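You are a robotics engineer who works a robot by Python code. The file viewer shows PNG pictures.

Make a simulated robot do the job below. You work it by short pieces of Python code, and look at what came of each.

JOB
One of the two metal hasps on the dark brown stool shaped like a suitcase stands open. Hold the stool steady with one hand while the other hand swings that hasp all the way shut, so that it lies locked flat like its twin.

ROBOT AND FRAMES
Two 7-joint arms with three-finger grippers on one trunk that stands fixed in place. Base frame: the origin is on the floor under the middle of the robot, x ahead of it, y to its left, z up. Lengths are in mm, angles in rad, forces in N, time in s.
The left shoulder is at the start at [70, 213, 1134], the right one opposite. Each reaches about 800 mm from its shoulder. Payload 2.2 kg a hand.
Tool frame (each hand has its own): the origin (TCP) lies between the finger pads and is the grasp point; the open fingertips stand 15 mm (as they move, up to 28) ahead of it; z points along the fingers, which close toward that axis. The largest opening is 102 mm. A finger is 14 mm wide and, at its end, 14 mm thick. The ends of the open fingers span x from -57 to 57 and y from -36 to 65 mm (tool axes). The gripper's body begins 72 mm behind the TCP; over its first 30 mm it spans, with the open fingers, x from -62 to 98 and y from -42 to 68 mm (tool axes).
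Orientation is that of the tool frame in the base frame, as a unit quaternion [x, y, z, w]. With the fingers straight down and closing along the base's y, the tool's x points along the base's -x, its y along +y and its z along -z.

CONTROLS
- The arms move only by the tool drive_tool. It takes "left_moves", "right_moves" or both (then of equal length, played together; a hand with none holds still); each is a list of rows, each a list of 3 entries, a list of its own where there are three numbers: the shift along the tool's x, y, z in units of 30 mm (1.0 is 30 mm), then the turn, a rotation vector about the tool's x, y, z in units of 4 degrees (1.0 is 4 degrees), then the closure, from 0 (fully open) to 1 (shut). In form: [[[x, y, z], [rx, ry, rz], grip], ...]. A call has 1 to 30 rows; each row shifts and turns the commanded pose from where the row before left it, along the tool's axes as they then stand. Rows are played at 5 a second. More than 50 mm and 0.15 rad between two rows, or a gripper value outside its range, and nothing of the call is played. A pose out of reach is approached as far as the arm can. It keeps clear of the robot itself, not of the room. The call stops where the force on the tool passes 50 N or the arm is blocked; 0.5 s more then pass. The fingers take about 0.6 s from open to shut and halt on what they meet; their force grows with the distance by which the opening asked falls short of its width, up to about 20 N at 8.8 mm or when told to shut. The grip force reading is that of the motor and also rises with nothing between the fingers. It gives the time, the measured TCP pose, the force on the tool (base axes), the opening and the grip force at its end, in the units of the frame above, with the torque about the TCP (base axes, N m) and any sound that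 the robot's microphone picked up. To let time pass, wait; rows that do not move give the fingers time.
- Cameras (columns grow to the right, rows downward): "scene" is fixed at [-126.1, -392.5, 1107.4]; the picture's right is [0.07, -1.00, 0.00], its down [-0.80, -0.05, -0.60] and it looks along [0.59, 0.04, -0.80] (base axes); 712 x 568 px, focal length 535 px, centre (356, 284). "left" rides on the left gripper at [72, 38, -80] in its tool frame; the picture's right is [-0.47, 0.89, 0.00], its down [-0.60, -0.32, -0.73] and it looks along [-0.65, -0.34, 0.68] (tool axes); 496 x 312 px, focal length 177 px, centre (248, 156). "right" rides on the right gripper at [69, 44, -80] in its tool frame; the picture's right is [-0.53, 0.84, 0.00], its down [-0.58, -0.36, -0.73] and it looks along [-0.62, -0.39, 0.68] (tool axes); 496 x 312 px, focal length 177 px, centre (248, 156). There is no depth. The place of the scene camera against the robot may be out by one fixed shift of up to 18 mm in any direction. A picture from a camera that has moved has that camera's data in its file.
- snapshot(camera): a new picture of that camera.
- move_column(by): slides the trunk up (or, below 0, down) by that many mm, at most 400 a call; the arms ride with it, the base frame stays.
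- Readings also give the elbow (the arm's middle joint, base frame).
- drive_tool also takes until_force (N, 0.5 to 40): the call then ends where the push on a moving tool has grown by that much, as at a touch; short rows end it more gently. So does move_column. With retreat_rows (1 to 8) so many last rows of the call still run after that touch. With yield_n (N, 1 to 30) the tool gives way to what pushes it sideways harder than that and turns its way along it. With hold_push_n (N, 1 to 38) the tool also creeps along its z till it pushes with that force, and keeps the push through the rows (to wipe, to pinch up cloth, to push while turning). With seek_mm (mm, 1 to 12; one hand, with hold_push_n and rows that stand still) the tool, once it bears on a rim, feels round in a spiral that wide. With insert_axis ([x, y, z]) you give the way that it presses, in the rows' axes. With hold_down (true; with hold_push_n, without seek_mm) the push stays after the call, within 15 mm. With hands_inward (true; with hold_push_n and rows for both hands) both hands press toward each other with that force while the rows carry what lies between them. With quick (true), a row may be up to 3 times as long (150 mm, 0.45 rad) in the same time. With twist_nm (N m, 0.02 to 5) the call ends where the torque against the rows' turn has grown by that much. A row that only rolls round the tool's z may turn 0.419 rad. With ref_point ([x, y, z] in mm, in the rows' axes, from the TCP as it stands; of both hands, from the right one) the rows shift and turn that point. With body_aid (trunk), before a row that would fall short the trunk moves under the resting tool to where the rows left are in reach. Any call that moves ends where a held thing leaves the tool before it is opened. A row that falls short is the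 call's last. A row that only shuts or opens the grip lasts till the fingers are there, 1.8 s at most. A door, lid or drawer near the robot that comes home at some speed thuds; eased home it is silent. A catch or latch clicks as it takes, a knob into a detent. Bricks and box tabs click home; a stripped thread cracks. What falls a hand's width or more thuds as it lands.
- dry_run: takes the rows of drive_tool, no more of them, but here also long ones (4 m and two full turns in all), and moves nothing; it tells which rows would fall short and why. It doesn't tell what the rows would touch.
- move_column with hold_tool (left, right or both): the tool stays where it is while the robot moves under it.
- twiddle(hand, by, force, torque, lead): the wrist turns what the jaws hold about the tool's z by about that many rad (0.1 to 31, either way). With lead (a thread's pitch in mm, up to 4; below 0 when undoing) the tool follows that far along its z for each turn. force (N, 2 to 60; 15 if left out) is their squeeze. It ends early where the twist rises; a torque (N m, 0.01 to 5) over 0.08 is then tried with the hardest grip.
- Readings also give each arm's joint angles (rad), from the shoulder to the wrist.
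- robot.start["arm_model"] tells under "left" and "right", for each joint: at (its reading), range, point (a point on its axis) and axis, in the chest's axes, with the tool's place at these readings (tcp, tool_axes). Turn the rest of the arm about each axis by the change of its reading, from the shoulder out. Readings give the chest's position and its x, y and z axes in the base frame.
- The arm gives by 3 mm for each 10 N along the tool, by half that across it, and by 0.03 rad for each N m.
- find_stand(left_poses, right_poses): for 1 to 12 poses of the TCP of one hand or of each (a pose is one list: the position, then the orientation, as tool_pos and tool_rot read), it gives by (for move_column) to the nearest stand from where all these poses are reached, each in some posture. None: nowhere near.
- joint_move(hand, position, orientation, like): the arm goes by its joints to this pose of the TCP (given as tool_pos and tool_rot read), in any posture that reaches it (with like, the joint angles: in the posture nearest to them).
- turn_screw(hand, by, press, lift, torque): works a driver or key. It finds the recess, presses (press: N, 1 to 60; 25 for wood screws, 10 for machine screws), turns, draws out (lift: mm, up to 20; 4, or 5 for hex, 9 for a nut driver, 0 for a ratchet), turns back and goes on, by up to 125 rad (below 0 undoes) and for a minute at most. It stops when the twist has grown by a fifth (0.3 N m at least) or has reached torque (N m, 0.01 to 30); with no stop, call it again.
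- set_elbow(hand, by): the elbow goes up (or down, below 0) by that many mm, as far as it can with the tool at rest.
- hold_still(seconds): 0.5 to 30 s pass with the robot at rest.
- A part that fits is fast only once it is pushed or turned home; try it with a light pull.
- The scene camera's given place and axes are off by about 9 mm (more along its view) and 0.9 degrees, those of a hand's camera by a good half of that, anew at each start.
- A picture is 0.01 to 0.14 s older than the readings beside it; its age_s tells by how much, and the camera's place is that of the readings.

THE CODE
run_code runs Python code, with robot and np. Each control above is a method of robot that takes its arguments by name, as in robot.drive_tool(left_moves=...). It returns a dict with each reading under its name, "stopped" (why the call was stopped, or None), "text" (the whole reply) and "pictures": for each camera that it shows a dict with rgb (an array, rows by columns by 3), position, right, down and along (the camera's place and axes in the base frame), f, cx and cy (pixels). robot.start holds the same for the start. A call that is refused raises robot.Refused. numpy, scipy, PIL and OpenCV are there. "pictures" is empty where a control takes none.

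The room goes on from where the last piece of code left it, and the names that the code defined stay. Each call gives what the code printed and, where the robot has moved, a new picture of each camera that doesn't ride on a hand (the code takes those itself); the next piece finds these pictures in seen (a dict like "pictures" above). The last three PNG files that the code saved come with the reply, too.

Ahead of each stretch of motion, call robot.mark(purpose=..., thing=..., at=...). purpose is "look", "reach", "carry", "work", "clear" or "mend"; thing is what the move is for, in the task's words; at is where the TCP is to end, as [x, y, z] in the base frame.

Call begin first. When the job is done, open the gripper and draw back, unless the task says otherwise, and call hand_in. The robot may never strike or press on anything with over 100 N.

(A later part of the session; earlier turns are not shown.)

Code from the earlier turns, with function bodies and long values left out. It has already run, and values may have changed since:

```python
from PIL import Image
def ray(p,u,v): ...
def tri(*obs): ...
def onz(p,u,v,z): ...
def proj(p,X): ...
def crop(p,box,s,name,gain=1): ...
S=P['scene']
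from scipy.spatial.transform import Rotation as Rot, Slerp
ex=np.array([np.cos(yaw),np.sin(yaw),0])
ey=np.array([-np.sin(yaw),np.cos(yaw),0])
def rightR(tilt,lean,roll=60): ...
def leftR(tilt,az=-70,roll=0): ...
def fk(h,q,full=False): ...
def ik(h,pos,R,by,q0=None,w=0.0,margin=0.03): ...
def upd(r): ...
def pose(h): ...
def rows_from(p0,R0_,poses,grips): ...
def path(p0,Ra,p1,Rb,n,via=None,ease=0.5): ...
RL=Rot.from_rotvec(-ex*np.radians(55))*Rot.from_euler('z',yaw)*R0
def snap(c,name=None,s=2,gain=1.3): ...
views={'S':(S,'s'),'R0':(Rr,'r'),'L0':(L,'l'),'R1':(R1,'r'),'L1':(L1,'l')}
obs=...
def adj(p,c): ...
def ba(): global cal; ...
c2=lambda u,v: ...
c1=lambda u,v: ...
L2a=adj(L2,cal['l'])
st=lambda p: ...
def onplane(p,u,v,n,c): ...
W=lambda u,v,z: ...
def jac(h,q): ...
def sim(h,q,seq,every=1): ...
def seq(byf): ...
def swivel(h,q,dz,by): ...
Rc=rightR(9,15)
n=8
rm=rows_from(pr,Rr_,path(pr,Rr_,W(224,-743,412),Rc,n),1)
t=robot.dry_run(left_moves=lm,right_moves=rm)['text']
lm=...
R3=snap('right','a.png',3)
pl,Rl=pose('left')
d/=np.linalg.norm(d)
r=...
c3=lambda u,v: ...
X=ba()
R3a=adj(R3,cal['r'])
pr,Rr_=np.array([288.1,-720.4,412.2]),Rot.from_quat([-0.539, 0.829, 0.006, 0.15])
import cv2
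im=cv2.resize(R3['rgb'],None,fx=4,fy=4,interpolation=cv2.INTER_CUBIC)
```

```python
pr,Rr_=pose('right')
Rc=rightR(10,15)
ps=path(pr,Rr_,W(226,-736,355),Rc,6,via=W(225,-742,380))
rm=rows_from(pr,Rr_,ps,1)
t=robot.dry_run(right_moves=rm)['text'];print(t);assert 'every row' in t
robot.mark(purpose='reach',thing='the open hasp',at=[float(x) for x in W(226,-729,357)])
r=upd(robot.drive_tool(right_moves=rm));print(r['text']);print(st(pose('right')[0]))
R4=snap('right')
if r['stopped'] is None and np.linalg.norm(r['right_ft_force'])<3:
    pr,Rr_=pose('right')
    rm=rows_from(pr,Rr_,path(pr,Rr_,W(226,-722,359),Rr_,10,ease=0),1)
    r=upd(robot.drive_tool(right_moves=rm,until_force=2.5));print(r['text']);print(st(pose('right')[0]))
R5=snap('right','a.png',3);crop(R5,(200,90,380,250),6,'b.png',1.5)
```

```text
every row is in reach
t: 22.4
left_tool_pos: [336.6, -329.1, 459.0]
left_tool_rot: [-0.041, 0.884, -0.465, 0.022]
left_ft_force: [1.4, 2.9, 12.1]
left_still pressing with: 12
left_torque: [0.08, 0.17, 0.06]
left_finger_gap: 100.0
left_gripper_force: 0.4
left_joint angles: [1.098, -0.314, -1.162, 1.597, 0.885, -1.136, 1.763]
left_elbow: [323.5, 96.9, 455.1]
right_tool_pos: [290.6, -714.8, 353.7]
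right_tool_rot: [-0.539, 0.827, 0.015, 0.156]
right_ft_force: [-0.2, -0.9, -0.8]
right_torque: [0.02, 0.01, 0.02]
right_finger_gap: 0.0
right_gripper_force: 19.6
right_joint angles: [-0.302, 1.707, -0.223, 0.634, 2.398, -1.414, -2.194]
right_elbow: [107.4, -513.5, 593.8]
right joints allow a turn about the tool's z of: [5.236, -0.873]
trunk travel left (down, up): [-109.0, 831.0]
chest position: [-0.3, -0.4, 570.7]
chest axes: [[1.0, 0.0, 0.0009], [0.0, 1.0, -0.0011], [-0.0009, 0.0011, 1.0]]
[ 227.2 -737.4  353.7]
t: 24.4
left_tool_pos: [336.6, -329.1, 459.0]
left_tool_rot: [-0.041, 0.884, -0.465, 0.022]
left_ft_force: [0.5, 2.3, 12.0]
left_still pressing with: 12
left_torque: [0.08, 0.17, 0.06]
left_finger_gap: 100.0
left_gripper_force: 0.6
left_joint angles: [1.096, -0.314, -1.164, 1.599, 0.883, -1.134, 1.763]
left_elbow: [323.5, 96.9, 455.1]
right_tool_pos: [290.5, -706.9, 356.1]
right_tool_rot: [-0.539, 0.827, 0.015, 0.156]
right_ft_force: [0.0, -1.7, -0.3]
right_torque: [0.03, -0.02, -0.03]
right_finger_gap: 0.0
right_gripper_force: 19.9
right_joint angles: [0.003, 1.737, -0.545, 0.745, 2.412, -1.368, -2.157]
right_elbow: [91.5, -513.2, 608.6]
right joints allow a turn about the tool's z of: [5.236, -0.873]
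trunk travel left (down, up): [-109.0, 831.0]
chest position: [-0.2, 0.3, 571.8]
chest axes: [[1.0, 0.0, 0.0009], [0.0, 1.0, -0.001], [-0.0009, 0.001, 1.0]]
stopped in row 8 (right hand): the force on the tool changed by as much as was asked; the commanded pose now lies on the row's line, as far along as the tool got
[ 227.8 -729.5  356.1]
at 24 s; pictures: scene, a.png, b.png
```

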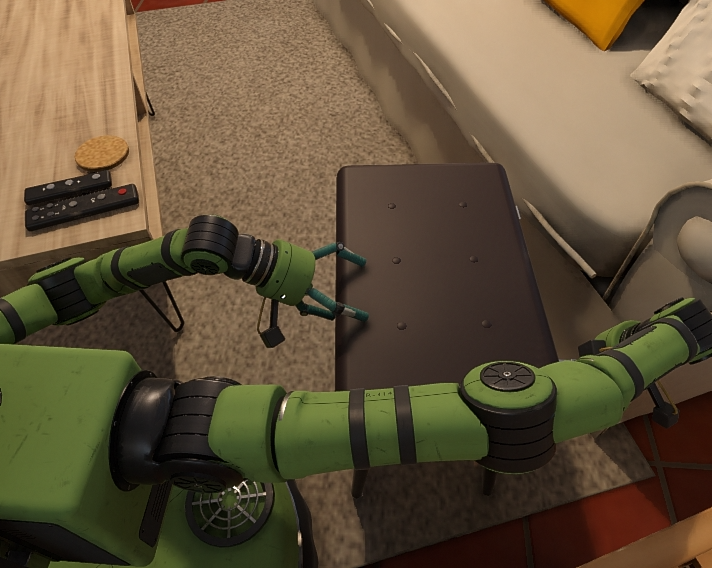

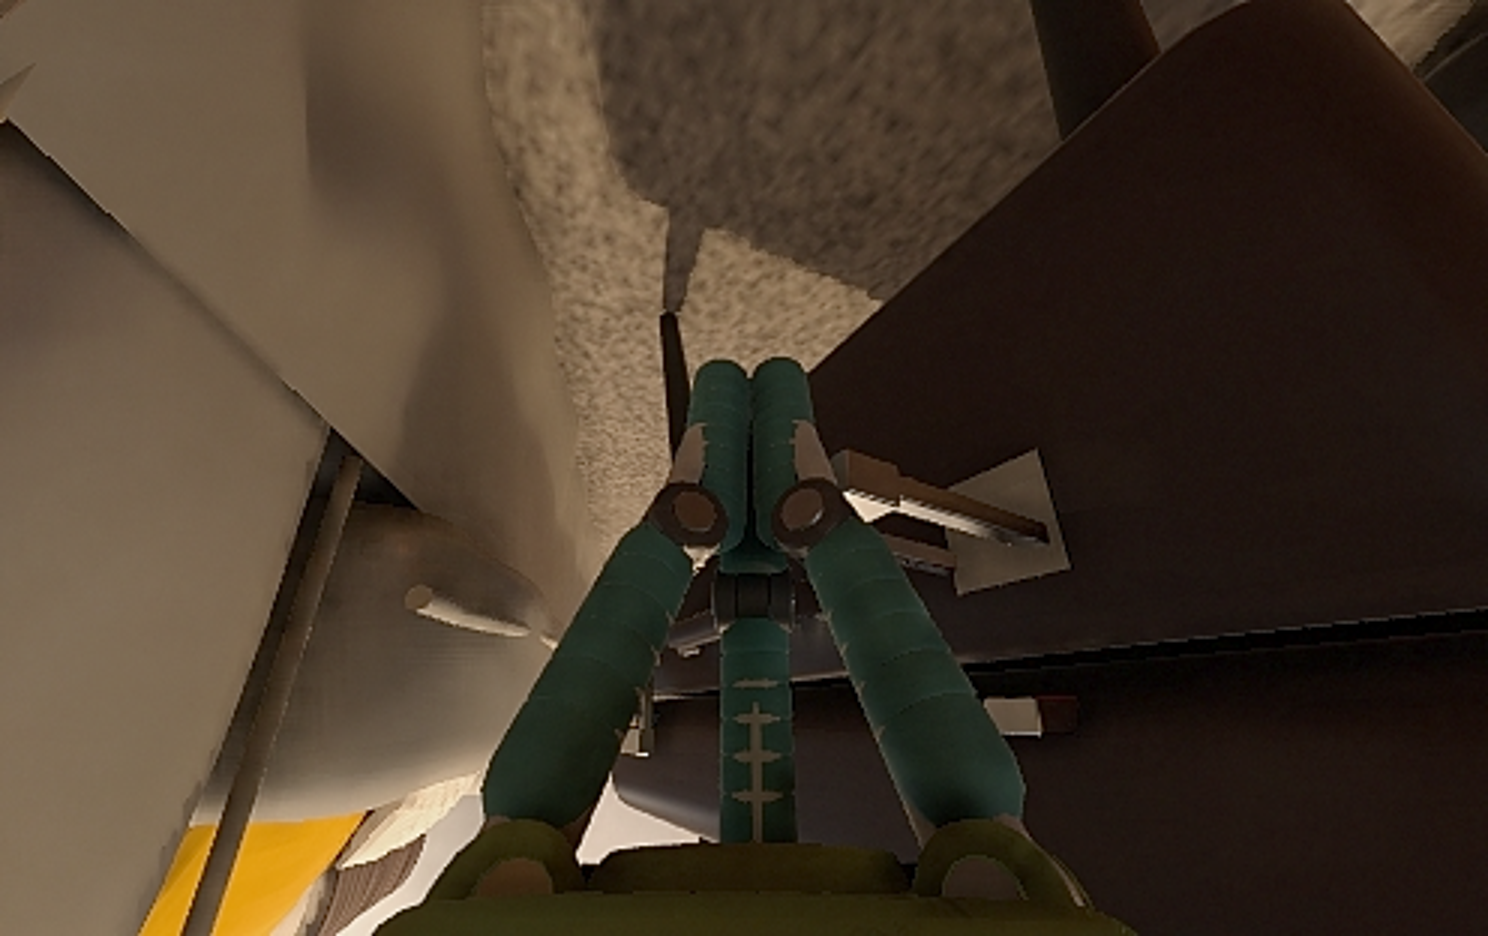

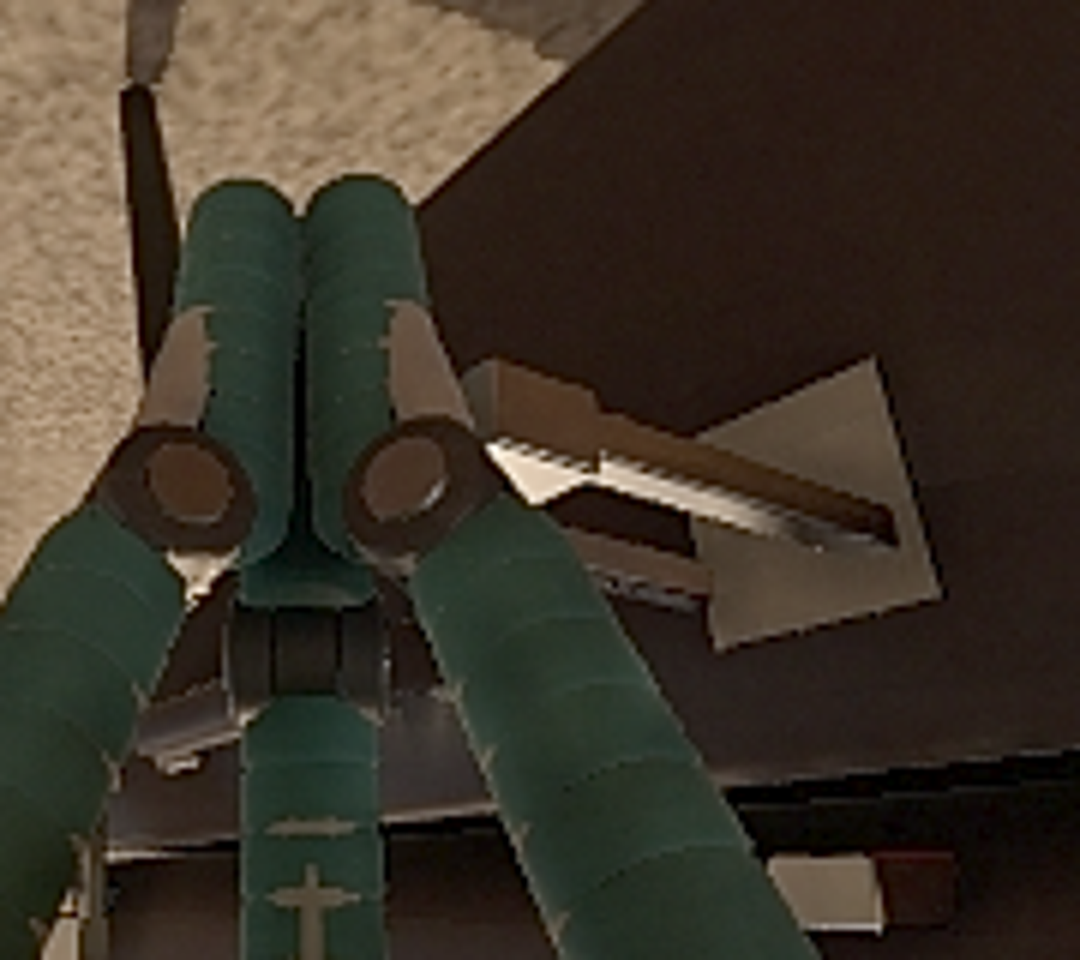

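```python
nt=np.array([np.cos(np.radians(150)),np.sin(np.radians(150)),0])
Hv,Hz,RH=-657.0,366.5,62.2
def arc(phi,delta=0.0,s=None):
    f=np.clip((phi+9.5)/(85+9.5),0,1)
    R=rightR(10+1*f,15-7*f)
    if s is None: s=1+16*f
    E=W(227,Hv-RH*np.cos(np.radians(phi)),Hz+RH*np.sin(np.radians(phi)))
    return E-R.apply(np.array([0,0,s])+(11.1-delta)*nt),R
print(st(arc(-9.5)[0]),st(arc(40)[0]),st(arc(85)[0]))
pr,Rr_=pose('right')
ps=[arc(ph,1.0) for ph in [-8]+list(np.linspace(-4,45,13))]
rm=rows_from(pr,Rr_,ps,1)
t=robot.dry_run(right_moves=rm)['text'];print(t);assert 'every row' in t
robot.mark(purpose='work',thing='the open hasp, swinging it shut',at=[float(x) for x in arc(85)[0]])
r=upd(robot.drive_tool(right_moves=rm,until_force=16));print(r['text']);print(st(pose('right')[0]),st(ps[-1][0]))
R6=snap('right','a.png',2);crop(R6,(200,50,400,230),6,'b.png',1.5)
```

```text
[ 227.2 -729.5  355.3] [ 225.6 -717.3  413.5] [ 225.  -676.6  442.9]
every row is in reach
t: 27.6
left_tool_pos: [336.6, -329.1, 459.0]
left_tool_rot: [-0.041, 0.884, -0.465, 0.022]
left_ft_force: [0.8, 2.8, 12.1]
left_still pressing with: 12
left_torque: [0.09, 0.11, 0.08]
left_finger_gap: 100.0
left_gripper_force: 0.5
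left_joint angles: [1.096, -0.314, -1.164, 1.597, 0.883, -1.134, 1.763]
left_elbow: [323.5, 96.9, 455.1]
right_tool_pos: [285.5, -690.8, 418.8]
right_tool_rot: [-0.539, 0.831, 0.039, 0.128]
right_ft_force: [0.3, -0.7, 0.3]
right_torque: [-0.03, -0.01, -0.01]
right_finger_gap: 0.0
right_gripper_force: 20.1
right_joint angles: [0.075, 1.861, -0.552, 0.827, 2.37, -1.492, -2.049]
right_elbow: [89.8, -506.4, 643.3]
right joints allow a turn about the tool's z of: [5.236, -1.047]
trunk travel left (down, up): [-109.0, 831.0]
chest position: [-0.2, 0.3, 571.8]
chest axes: [[1.0, 0.0, 0.0009], [0.0, 1.0, -0.0012], [-0.0009, 0.0012, 1.0]]
[ 224.2 -713.1  418.8] [ 225.4 -712.8  418.5]
at 28 s; pictures: scene, a.png, b.png
```

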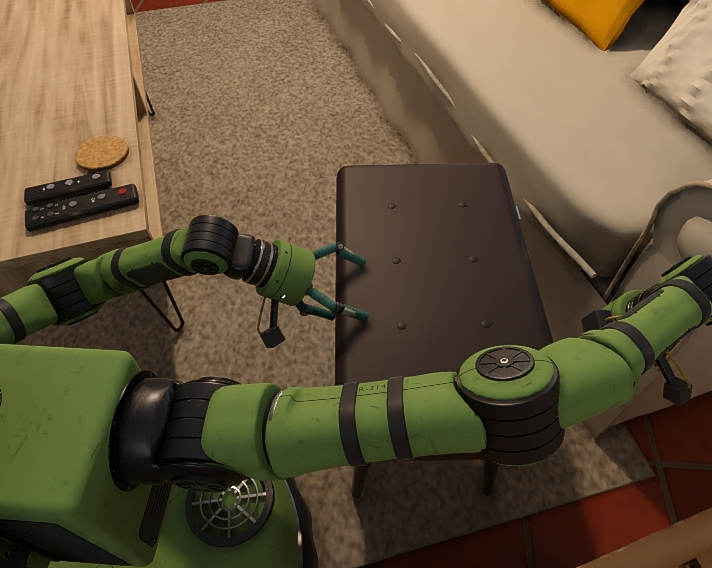

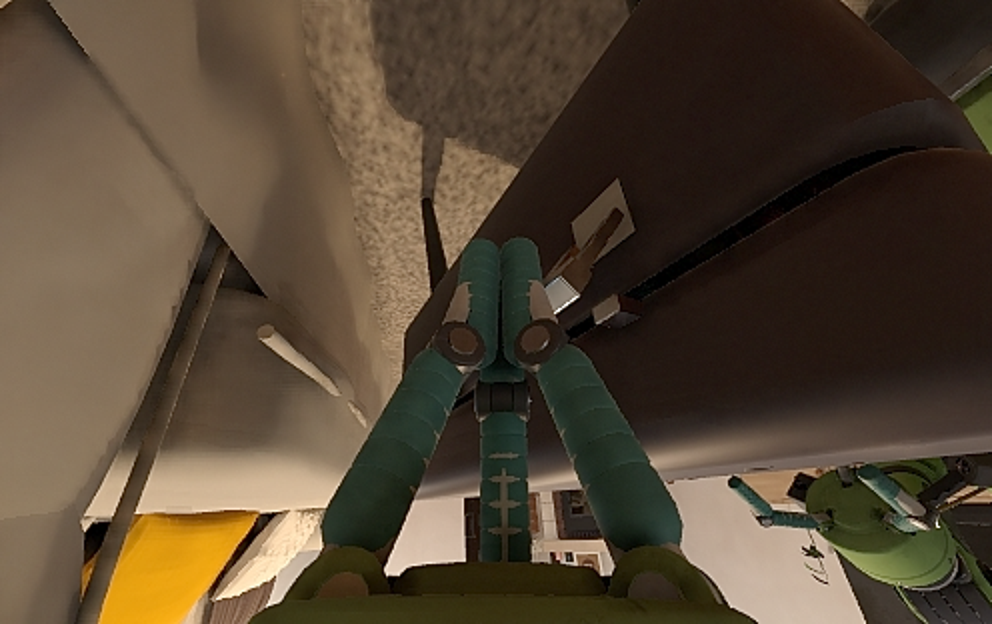

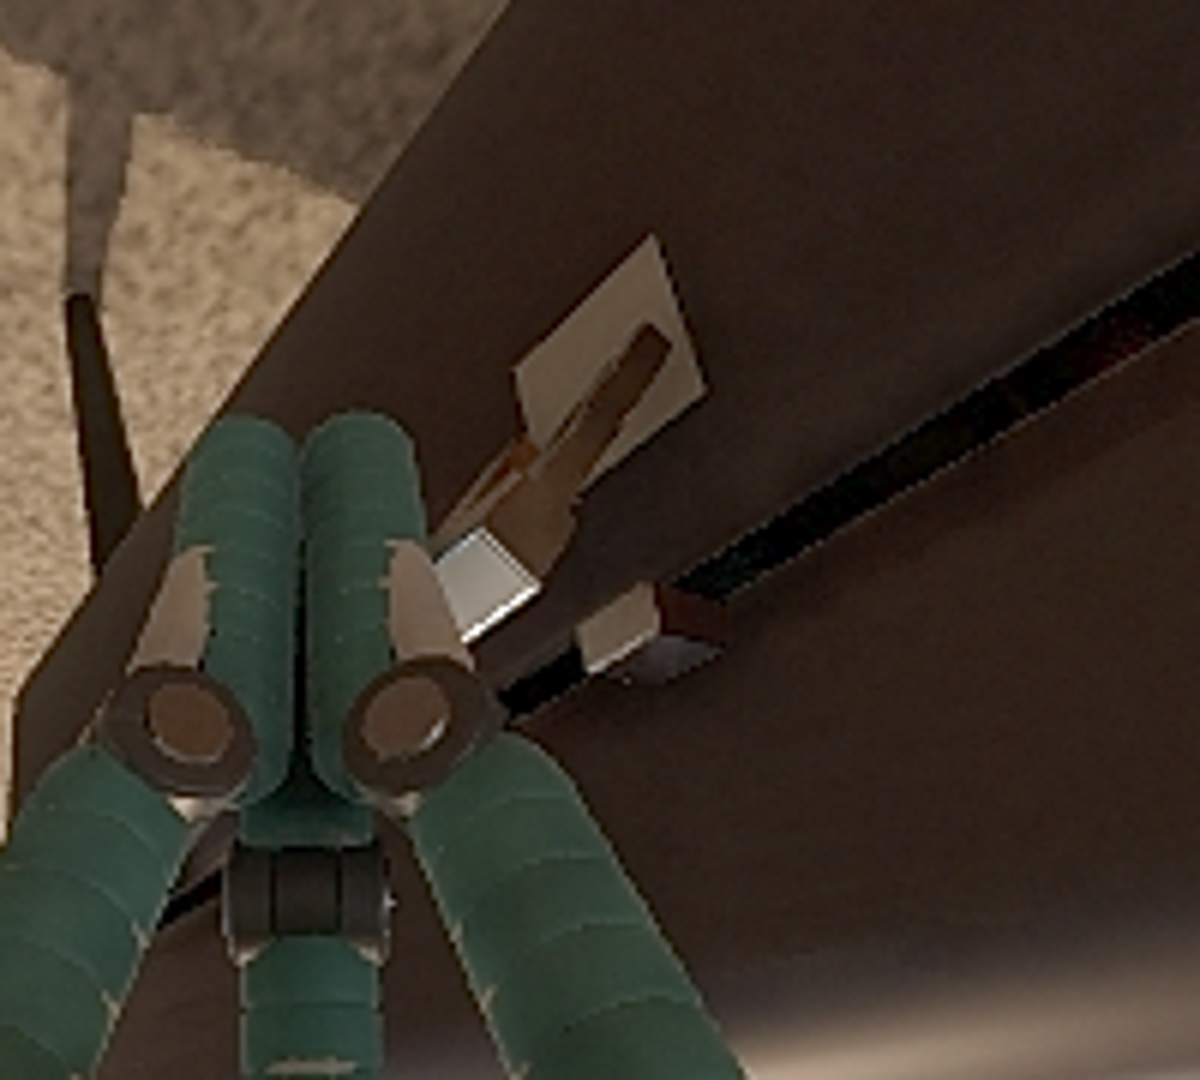

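```python
pr,Rr_=pose('right')
ps=[arc(ph,1.0) for ph in (50,55,60,65,69,73,76,79,81,83,85)]
pe,Re=ps[-1]
ps+=[(pe+ey*k*1.2,Re) for k in range(1,6)]
rm=rows_from(pr,Rr_,ps,1)
t=robot.dry_run(right_moves=rm)['text'];print(t);assert 'every row' in t
r=upd(robot.drive_tool(right_moves=rm,until_force=12));print(r['text']);print(st(pose('right')[0]),st(pe))
R7=snap('right','a.png',2);crop(R7,(200,30,360,200),6,'b.png',1.6)
```

```text
every row is in reach
t: 31.2
left_tool_pos: [336.6, -329.1, 459.0]
left_tool_rot: [-0.041, 0.884, -0.465, 0.022]
left_ft_force: [0.9, 3.7, 11.0]
left_still pressing with: 12
left_torque: [0.05, 0.19, 0.05]
left_finger_gap: 100.0
left_gripper_force: 0.3
left_joint angles: [1.098, -0.314, -1.162, 1.599, 0.885, -1.136, 1.763]
left_elbow: [323.5, 96.9, 455.1]
right_tool_pos: [281.3, -656.7, 442.8]
right_tool_rot: [-0.539, 0.835, 0.044, 0.104]
right_ft_force: [0.2, -2.2, 0.0]
right_torque: [-0.02, -0.06, -0.03]
right_finger_gap: 0.0
right_gripper_force: 16.7
right_joint angles: [0.202, 2.021, -0.719, 1.101, 2.423, -1.419, -1.927]
right_elbow: [68.9, -493.3, 687.0]
right joints allow a turn about the tool's z of: [5.061, -1.222]
trunk travel left (down, up): [-108.0, 832.0]
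chest position: [0.5, 0.4, 570.5]
chest axes: [[1.0, 0.0, 0.0008], [0.0, 1.0, -0.001], [-0.0008, 0.001, 1.0]]
heard: click
stopped in row 15 (right hand): the force on the tool changed by as much as was asked; the commanded pose now lies on the row's line, as far along as the tool got
[ 223.  -678.7  442.8] [ 224.9 -675.6  443.1]
at 31 s; pictures: scene, a.png, b.png
```

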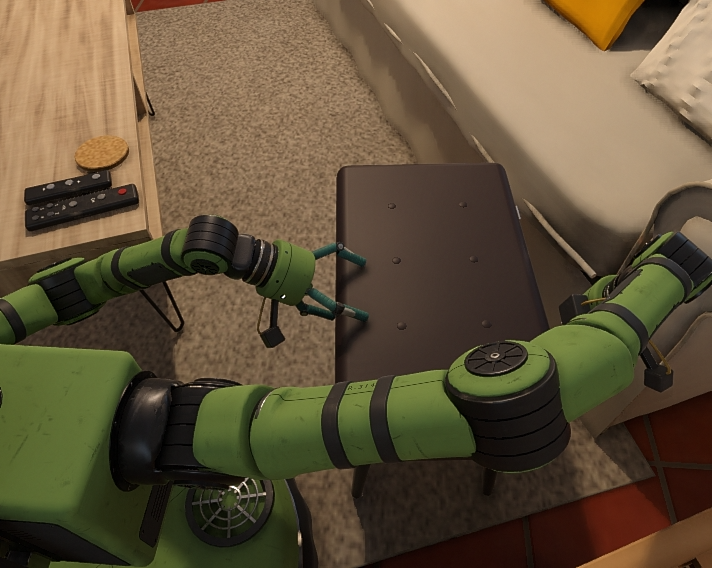

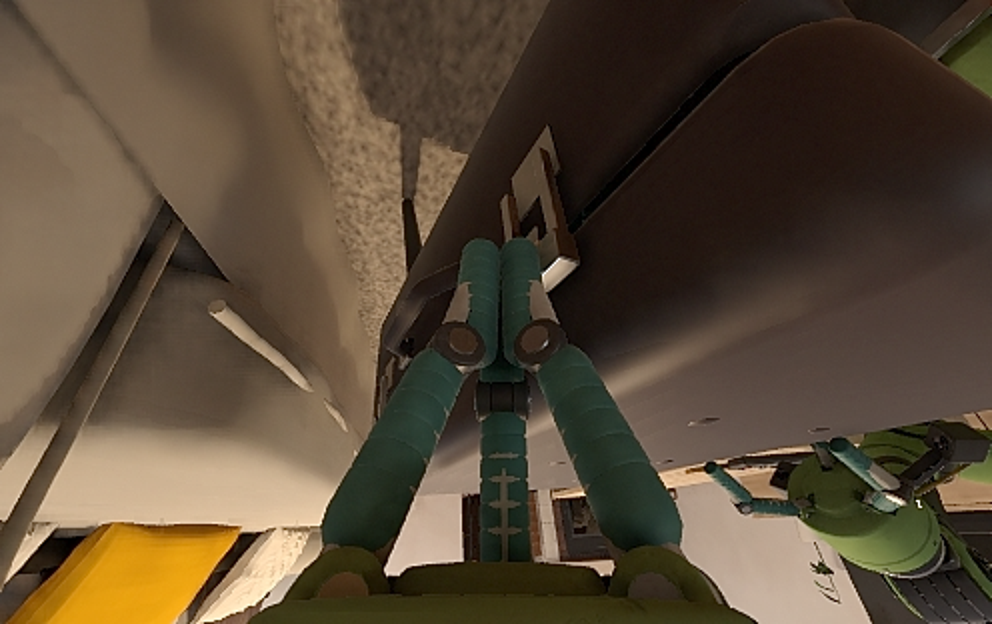

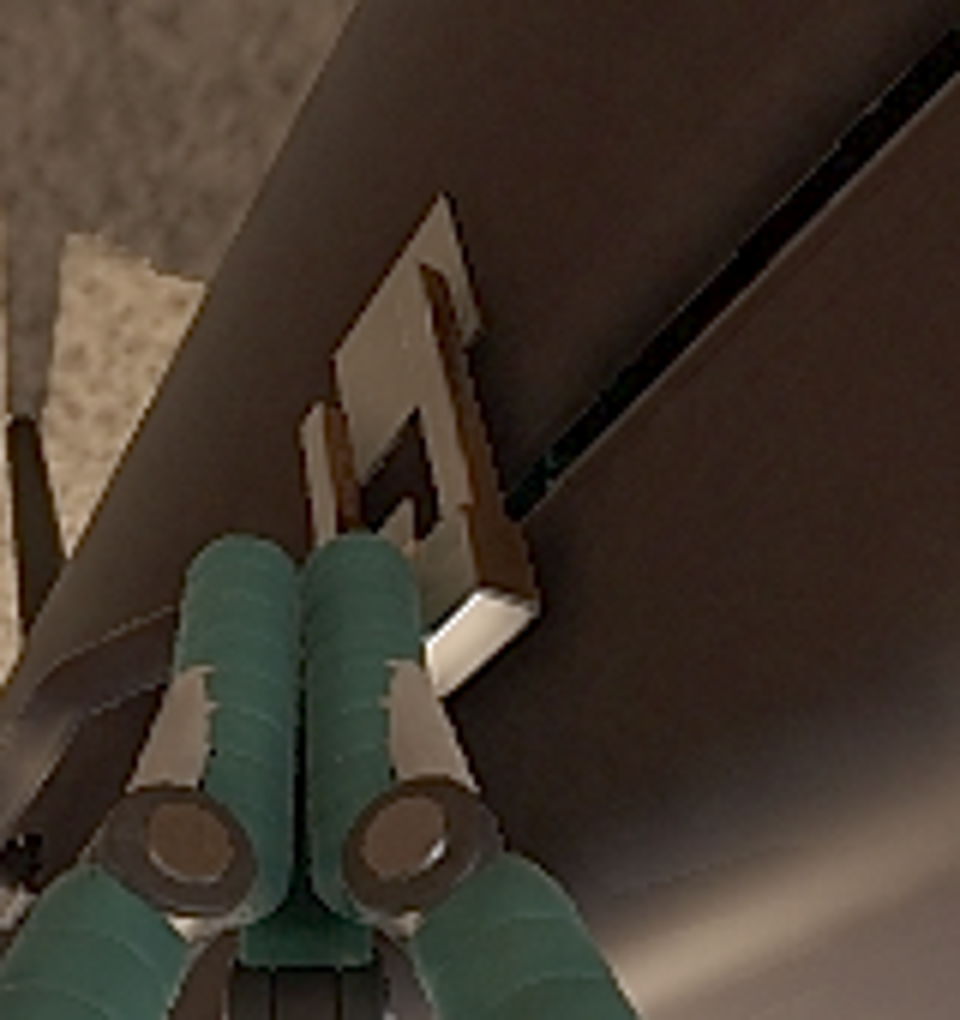

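```python
R7a=adj(R7,cal['r']);c7=lambda u,v:(200+u/6,30+v/6)
for n_,uv in dict(root_out=(418,262),root_in=(442,270),tip_out=(479,588),tip_in=(539,603),plate_b=(443,192),plate_t=(482,330)).items():
    print(n_,st(onplane(R7a,*c7(*uv),ex,209.8)))
print('catch',st(onplane(R7a,*c7(410,497),ex,220)))
```

```text
root_out [ 209.8 -661.9  365.6]
root_in [ 209.8 -657.5  364.7]
tip_out [ 209.8 -664.1  426.4]
tip_in [ 209.8 -655.1  425.8]
plate_b [ 209.8 -653.   342.2]
plate_t [ 209.8 -652.5  375.3]
catch [ 220.  -662.6  402.6]
at 31 s; pictures: none, as the robot has not moved
```

```python
pr,Rr_=pose('right');pl,Rl=pose('left');n=10
pe=W(230,-712,550)
ps=path(pr,Rr_,pe,rightR(3,6),n,via=W(226,-706,485))
rm=rows_from(pr,Rr_,ps,[1,1,1,1,1,0.85,0.6,0.35,0.1,0])
lm=rows_from(pl,Rl,[(pl,Rl)]*2+path(pl,Rl,W(306,-305,535),RL,n-2),0)
t=robot.dry_run(left_moves=lm,right_moves=rm)['text'];print(t);assert 'every row' in t
robot.mark(purpose='clear',thing='the shut hasp and the stool',at=[float(x) for x in pe])
r=upd(robot.drive_tool(left_moves=lm,right_moves=rm));print(r['text'])
R8=snap('right','a.png',3);crop(R8,(200,20,340,180),7,'b.png',1.6)
S8=snap('scene')
Image.fromarray(np.hstack([S['rgb'][140:520,310:620],S8['rgb'][140:520,310:620]])).resize((1240,760),Image.LANCZOS).save('c.png')
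```

```text
every row is in reach
t: 32.7
left_tool_pos: [336.6, -328.6, 458.2]
left_tool_rot: [-0.041, 0.884, -0.465, 0.022]
left_ft_force: [-1.1, 0.6, -0.6]
left_torque: [0.02, 0.01, -0.04]
left_finger_gap: 100.0
left_gripper_force: 0.1
left_joint angles: [1.096, -0.312, -1.161, 1.606, 0.883, -1.14, 1.765]
left_elbow: [323.9, 94.6, 453.4]
right_tool_pos: [287.1, -670.1, 456.8]
right_tool_rot: [-0.541, 0.834, 0.044, 0.094]
right_ft_force: [0.2, 0.8, 0.6]
right_torque: [-0.01, 0.03, 0.0]
right_finger_gap: 0.0
right_gripper_force: 19.8
right_joint angles: [0.101, 1.997, -0.59, 0.976, 2.391, -1.503, -1.955]
right_elbow: [84.5, -495.1, 682.1]
left joints allow a turn about the tool's z of: [5.061, -0.349]
right joints allow a turn about the tool's z of: [5.061, -1.047]
trunk travel left (down, up): [-108.0, 832.0]
chest position: [0.9, -0.1, 570.3]
chest axes: [[1.0, 0.0, 0.0001], [0.0, 1.0, 0.0], [-0.0001, 0.0, 1.0]]
stopped in row 3 (right hand): the held thing left the tool; the commanded pose is now the measured one
at 33 s; pictures: scene, a.png, b.png, c.png
```

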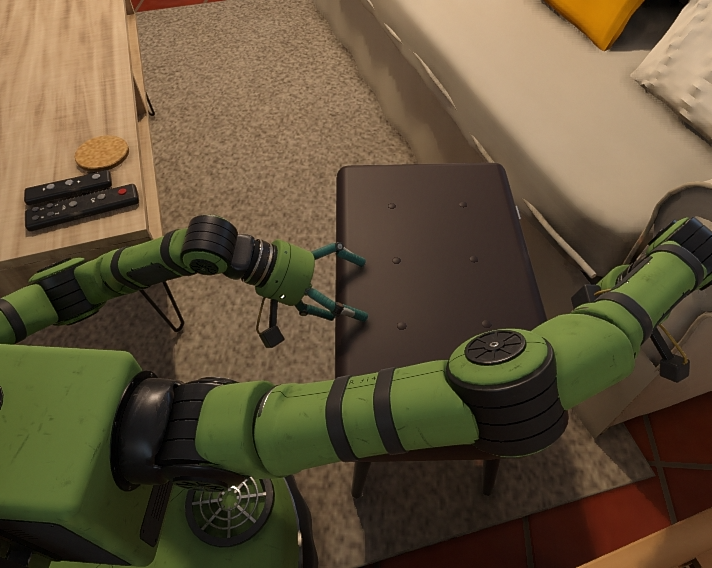

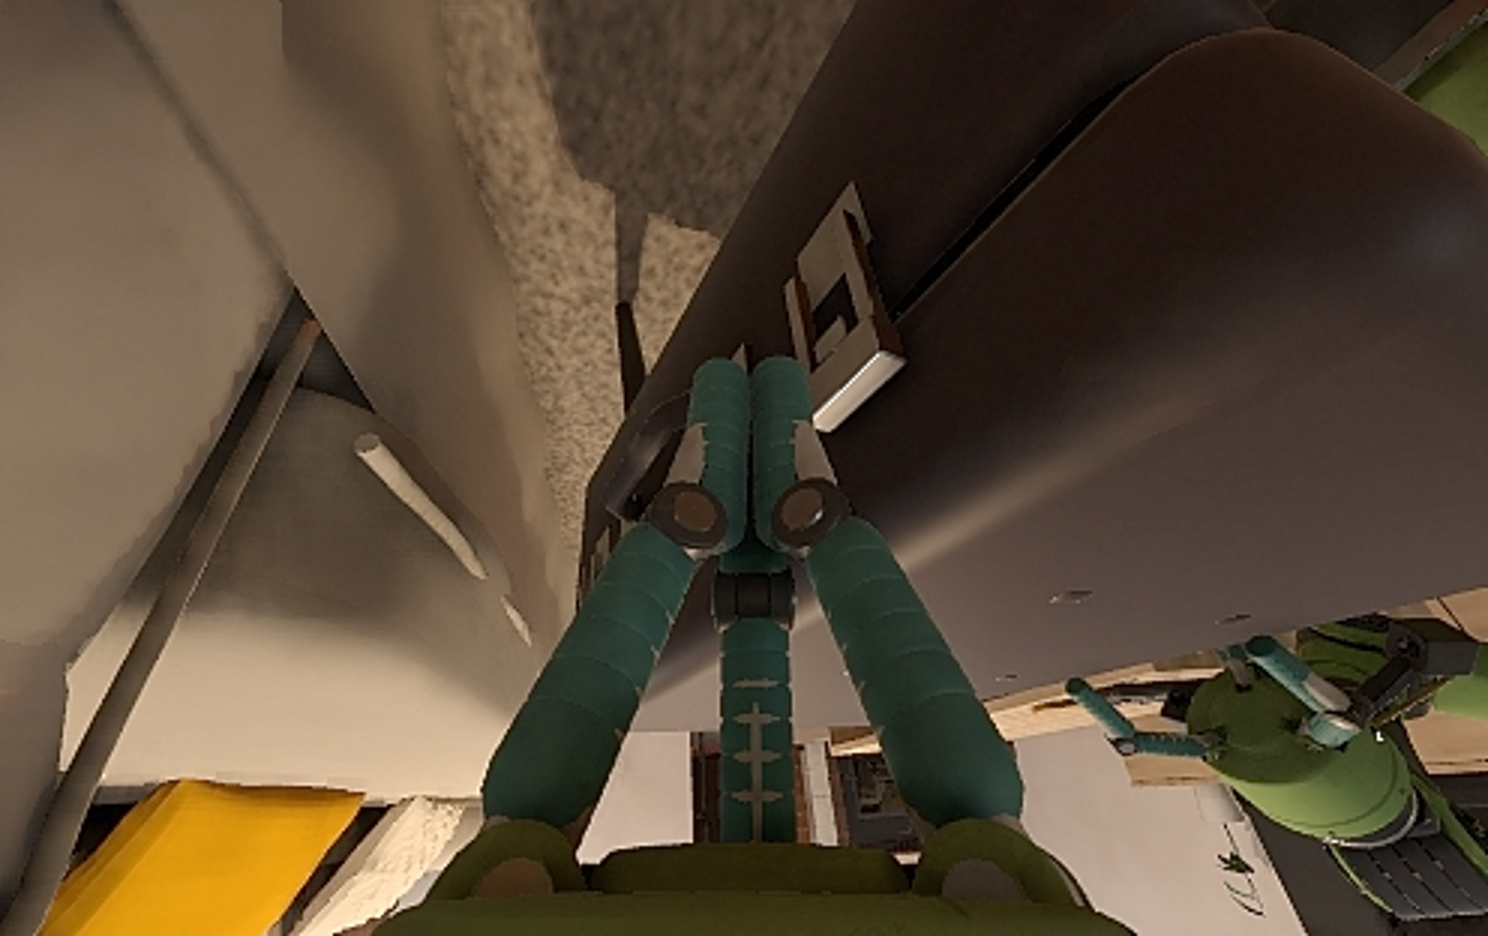

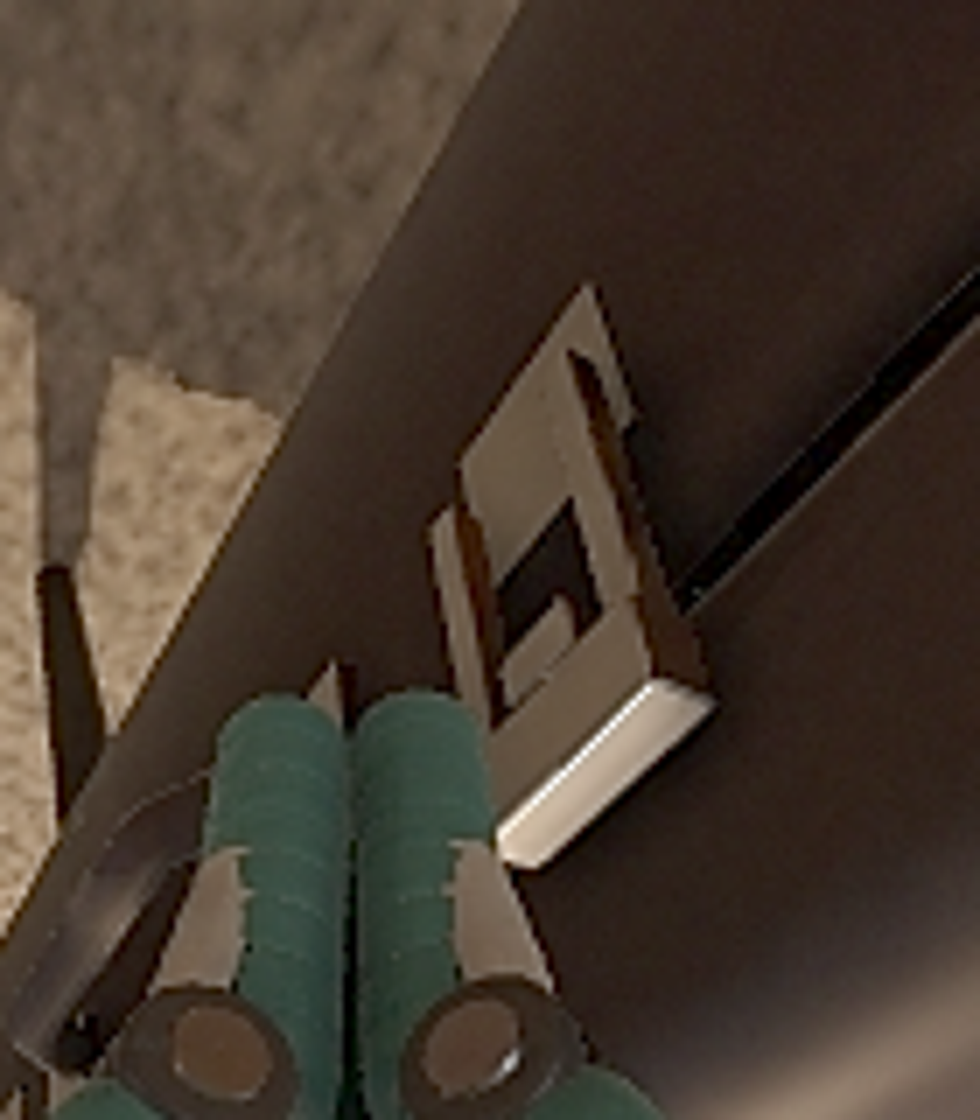

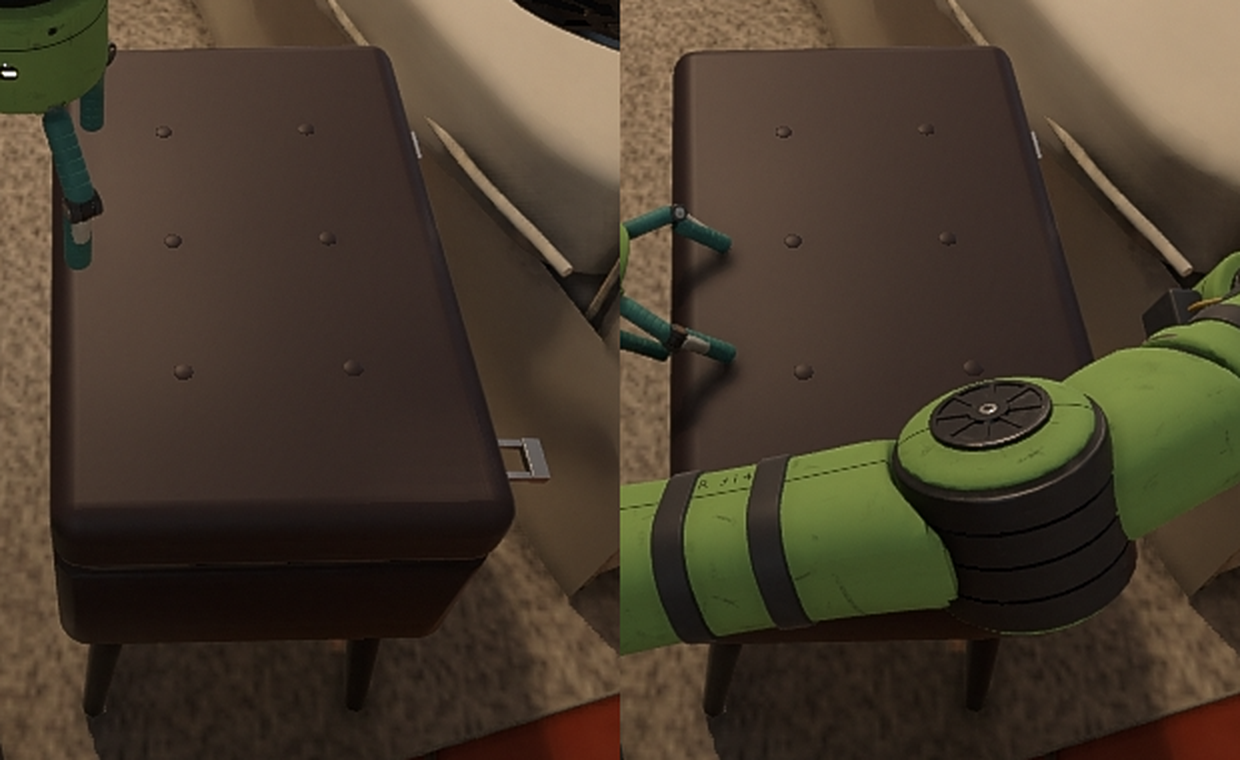

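```python
R8a=adj(R8,cal['r']);c8=lambda u,v:(200+u/7,20+v/7)
m={n_:st(onplane(R8a,*c8(*uv),ex,209.8)) for n_,uv in dict(root_out=(566,349),root_in=(591,359),tip_out=(653,678),tip_in=(718,699),plate_b=(589,280)).items()}
print(m)
lean_mm=(m['tip_out'][1]+m['tip_in'][1]-m['root_out'][1]-m['root_in'][1])/2;print('lean mm',lean_mm)
assert abs(lean_mm)<1.5
pr,Rr_=pose('right');pl,Rl=pose('left');n=8
rm=rows_from(pr,Rr_,path(pr,Rr_,pe,rightR(3,6),n),[1,1,1,0.85,0.6,0.35,0.1,0])
lm=rows_from(pl,Rl,path(pl,Rl,W(306,-305,535),RL,n),0)
t=robot.dry_run(left_moves=lm,right_moves=rm)['text'];print(t);assert 'every row' in t
robot.mark(purpose='clear',thing='the shut hasp and the stool',at=[float(x) for x in pe])
r=upd(robot.drive_tool(left_moves=lm,right_moves=rm));print(r['text'])
R9=snap('right','a.png',3);crop(R9,(200,20,340,190),6,'b.png',1.6)
```

```text
{'root_out': array([ 209.8, -660.2,  362. ]), 'root_in': array([ 209.8, -655.7,  361.2]), 'tip_out': array([ 209.8, -662.1,  423.8]), 'tip_in': array([ 209.8, -652.3,  423.1]), 'plate_b': array([ 209.8, -650.5,  337.8])}
lean mm 0.7501242673009756
every row is in reach
t: 34.9
left_tool_pos: [331.6, -278.2, 535.6]
left_tool_rot: [-0.037, 0.886, -0.461, 0.019]
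left_ft_force: [-0.1, 0.8, -1.0]
left_torque: [0.03, -0.01, -0.01]
left_finger_gap: 100.0
left_gripper_force: 0.1
left_joint angles: [1.215, -0.25, -0.993, 1.773, 1.014, -1.34, 1.829]
left_elbow: [343.5, 113.0, 488.4]
right_tool_pos: [290.0, -691.1, 550.0]
right_tool_rot: [-0.539, 0.84, 0.0, 0.061]
right_ft_force: [0.3, -0.8, 0.4]
right_torque: [0.03, -0.02, 0.0]
right_finger_gap: 100.2
right_gripper_force: 0.2
right_joint angles: [-0.087, 2.096, -0.351, 0.728, 2.358, -1.677, -1.998]
right_elbow: [108.9, -478.2, 710.4]
left joints allow a turn about the tool's z of: [5.061, -0.873]
right joints allow a turn about the tool's z of: [5.061, -1.047]
trunk travel left (down, up): [-108.0, 832.0]
chest position: [0.9, -0.1, 570.4]
chest axes: [[1.0, 0.0, 0.0], [0.0, 1.0, 0.0], [0.0, 0.0, 1.0]]
at 35 s; pictures: scene, a.png, b.png
```

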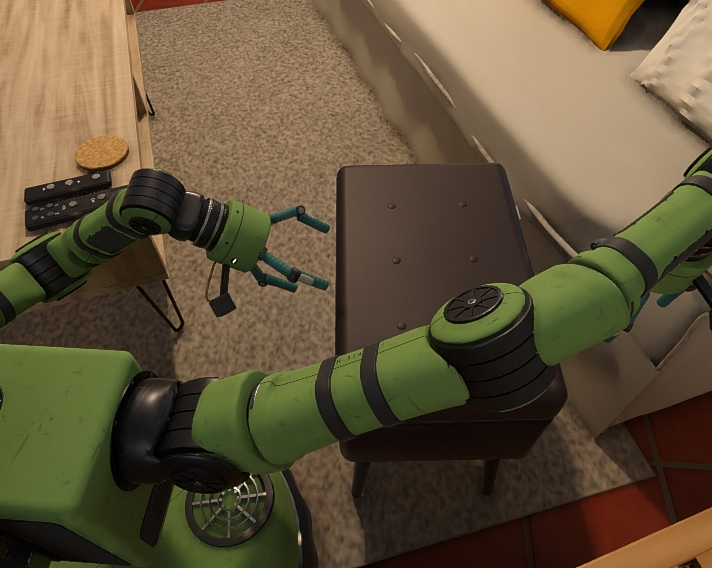

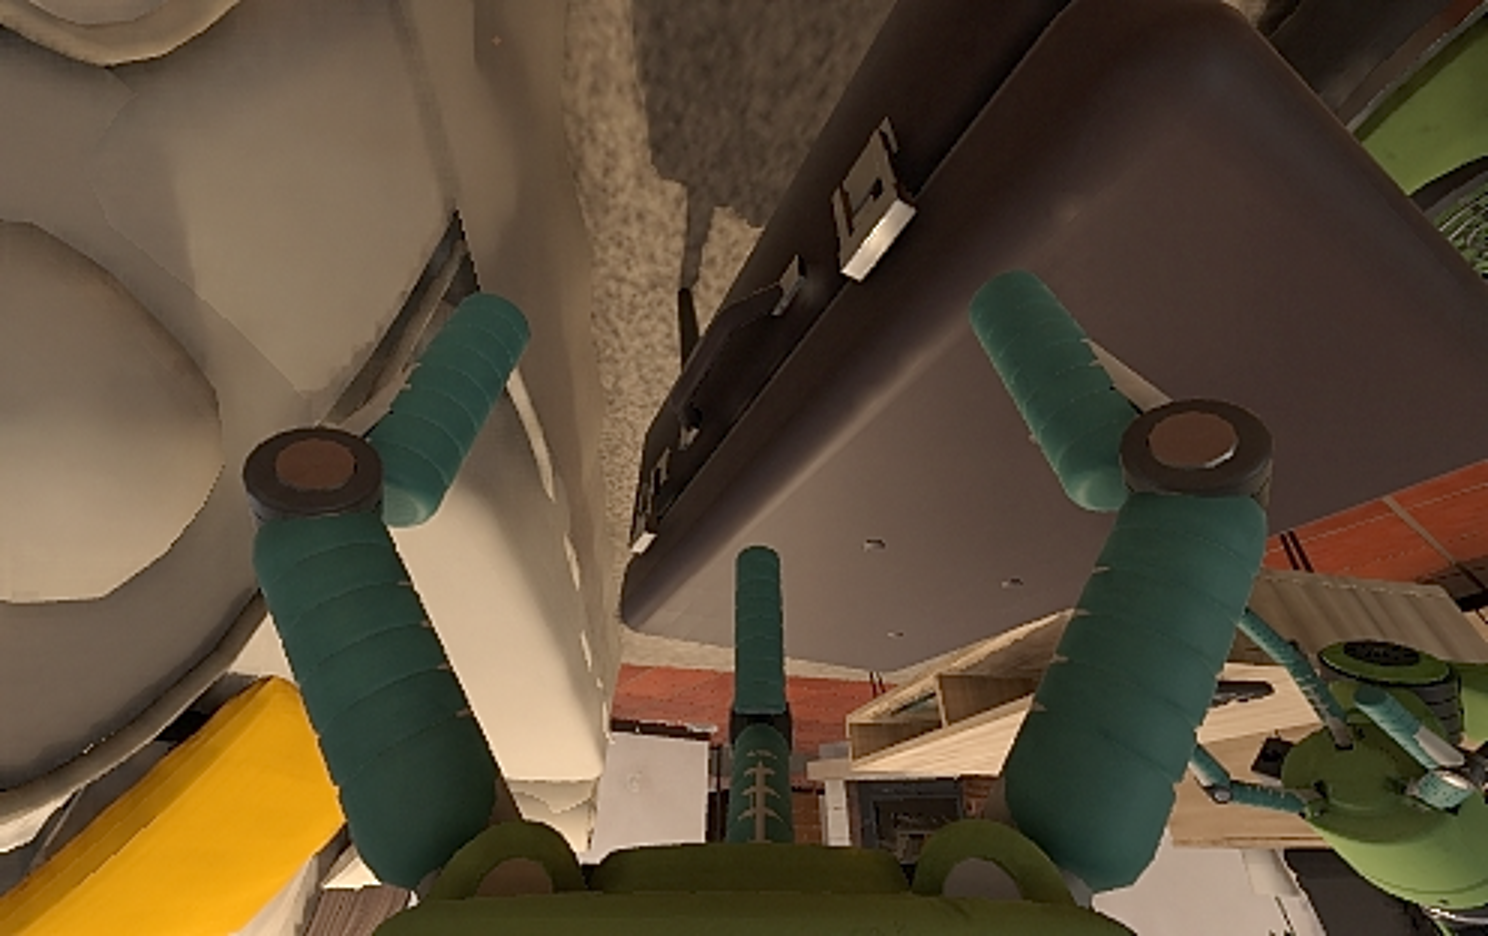

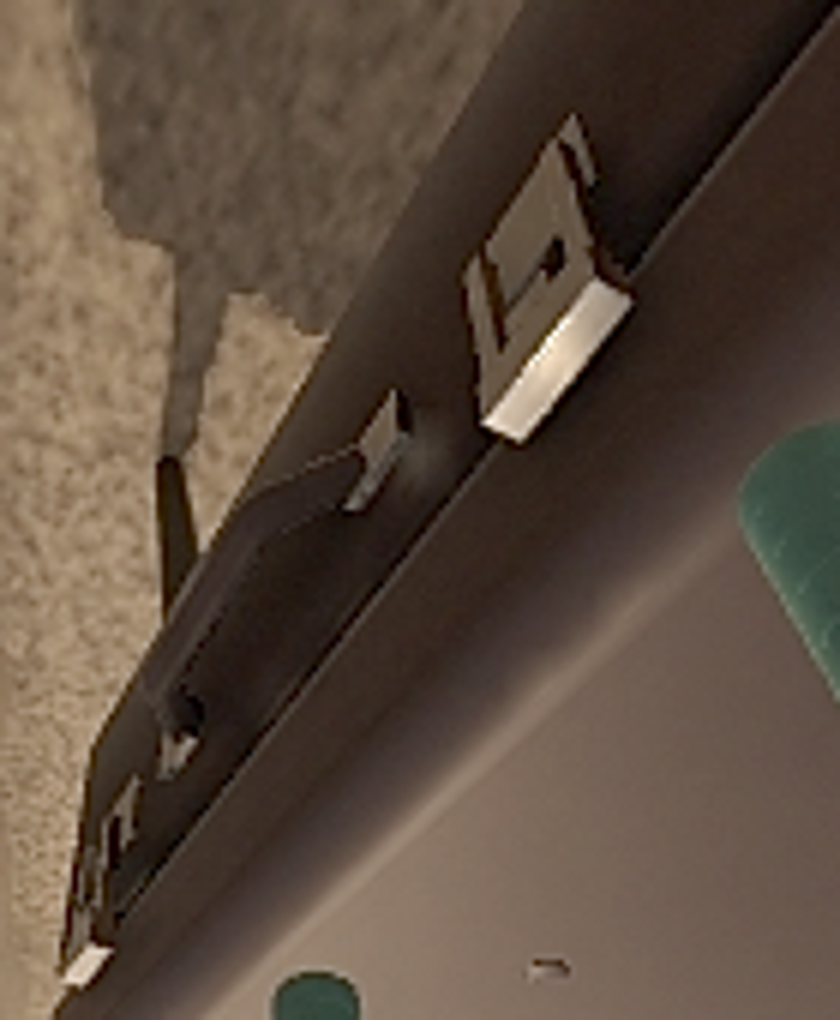

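Request:
hand_in()

```text
Handed in.
```

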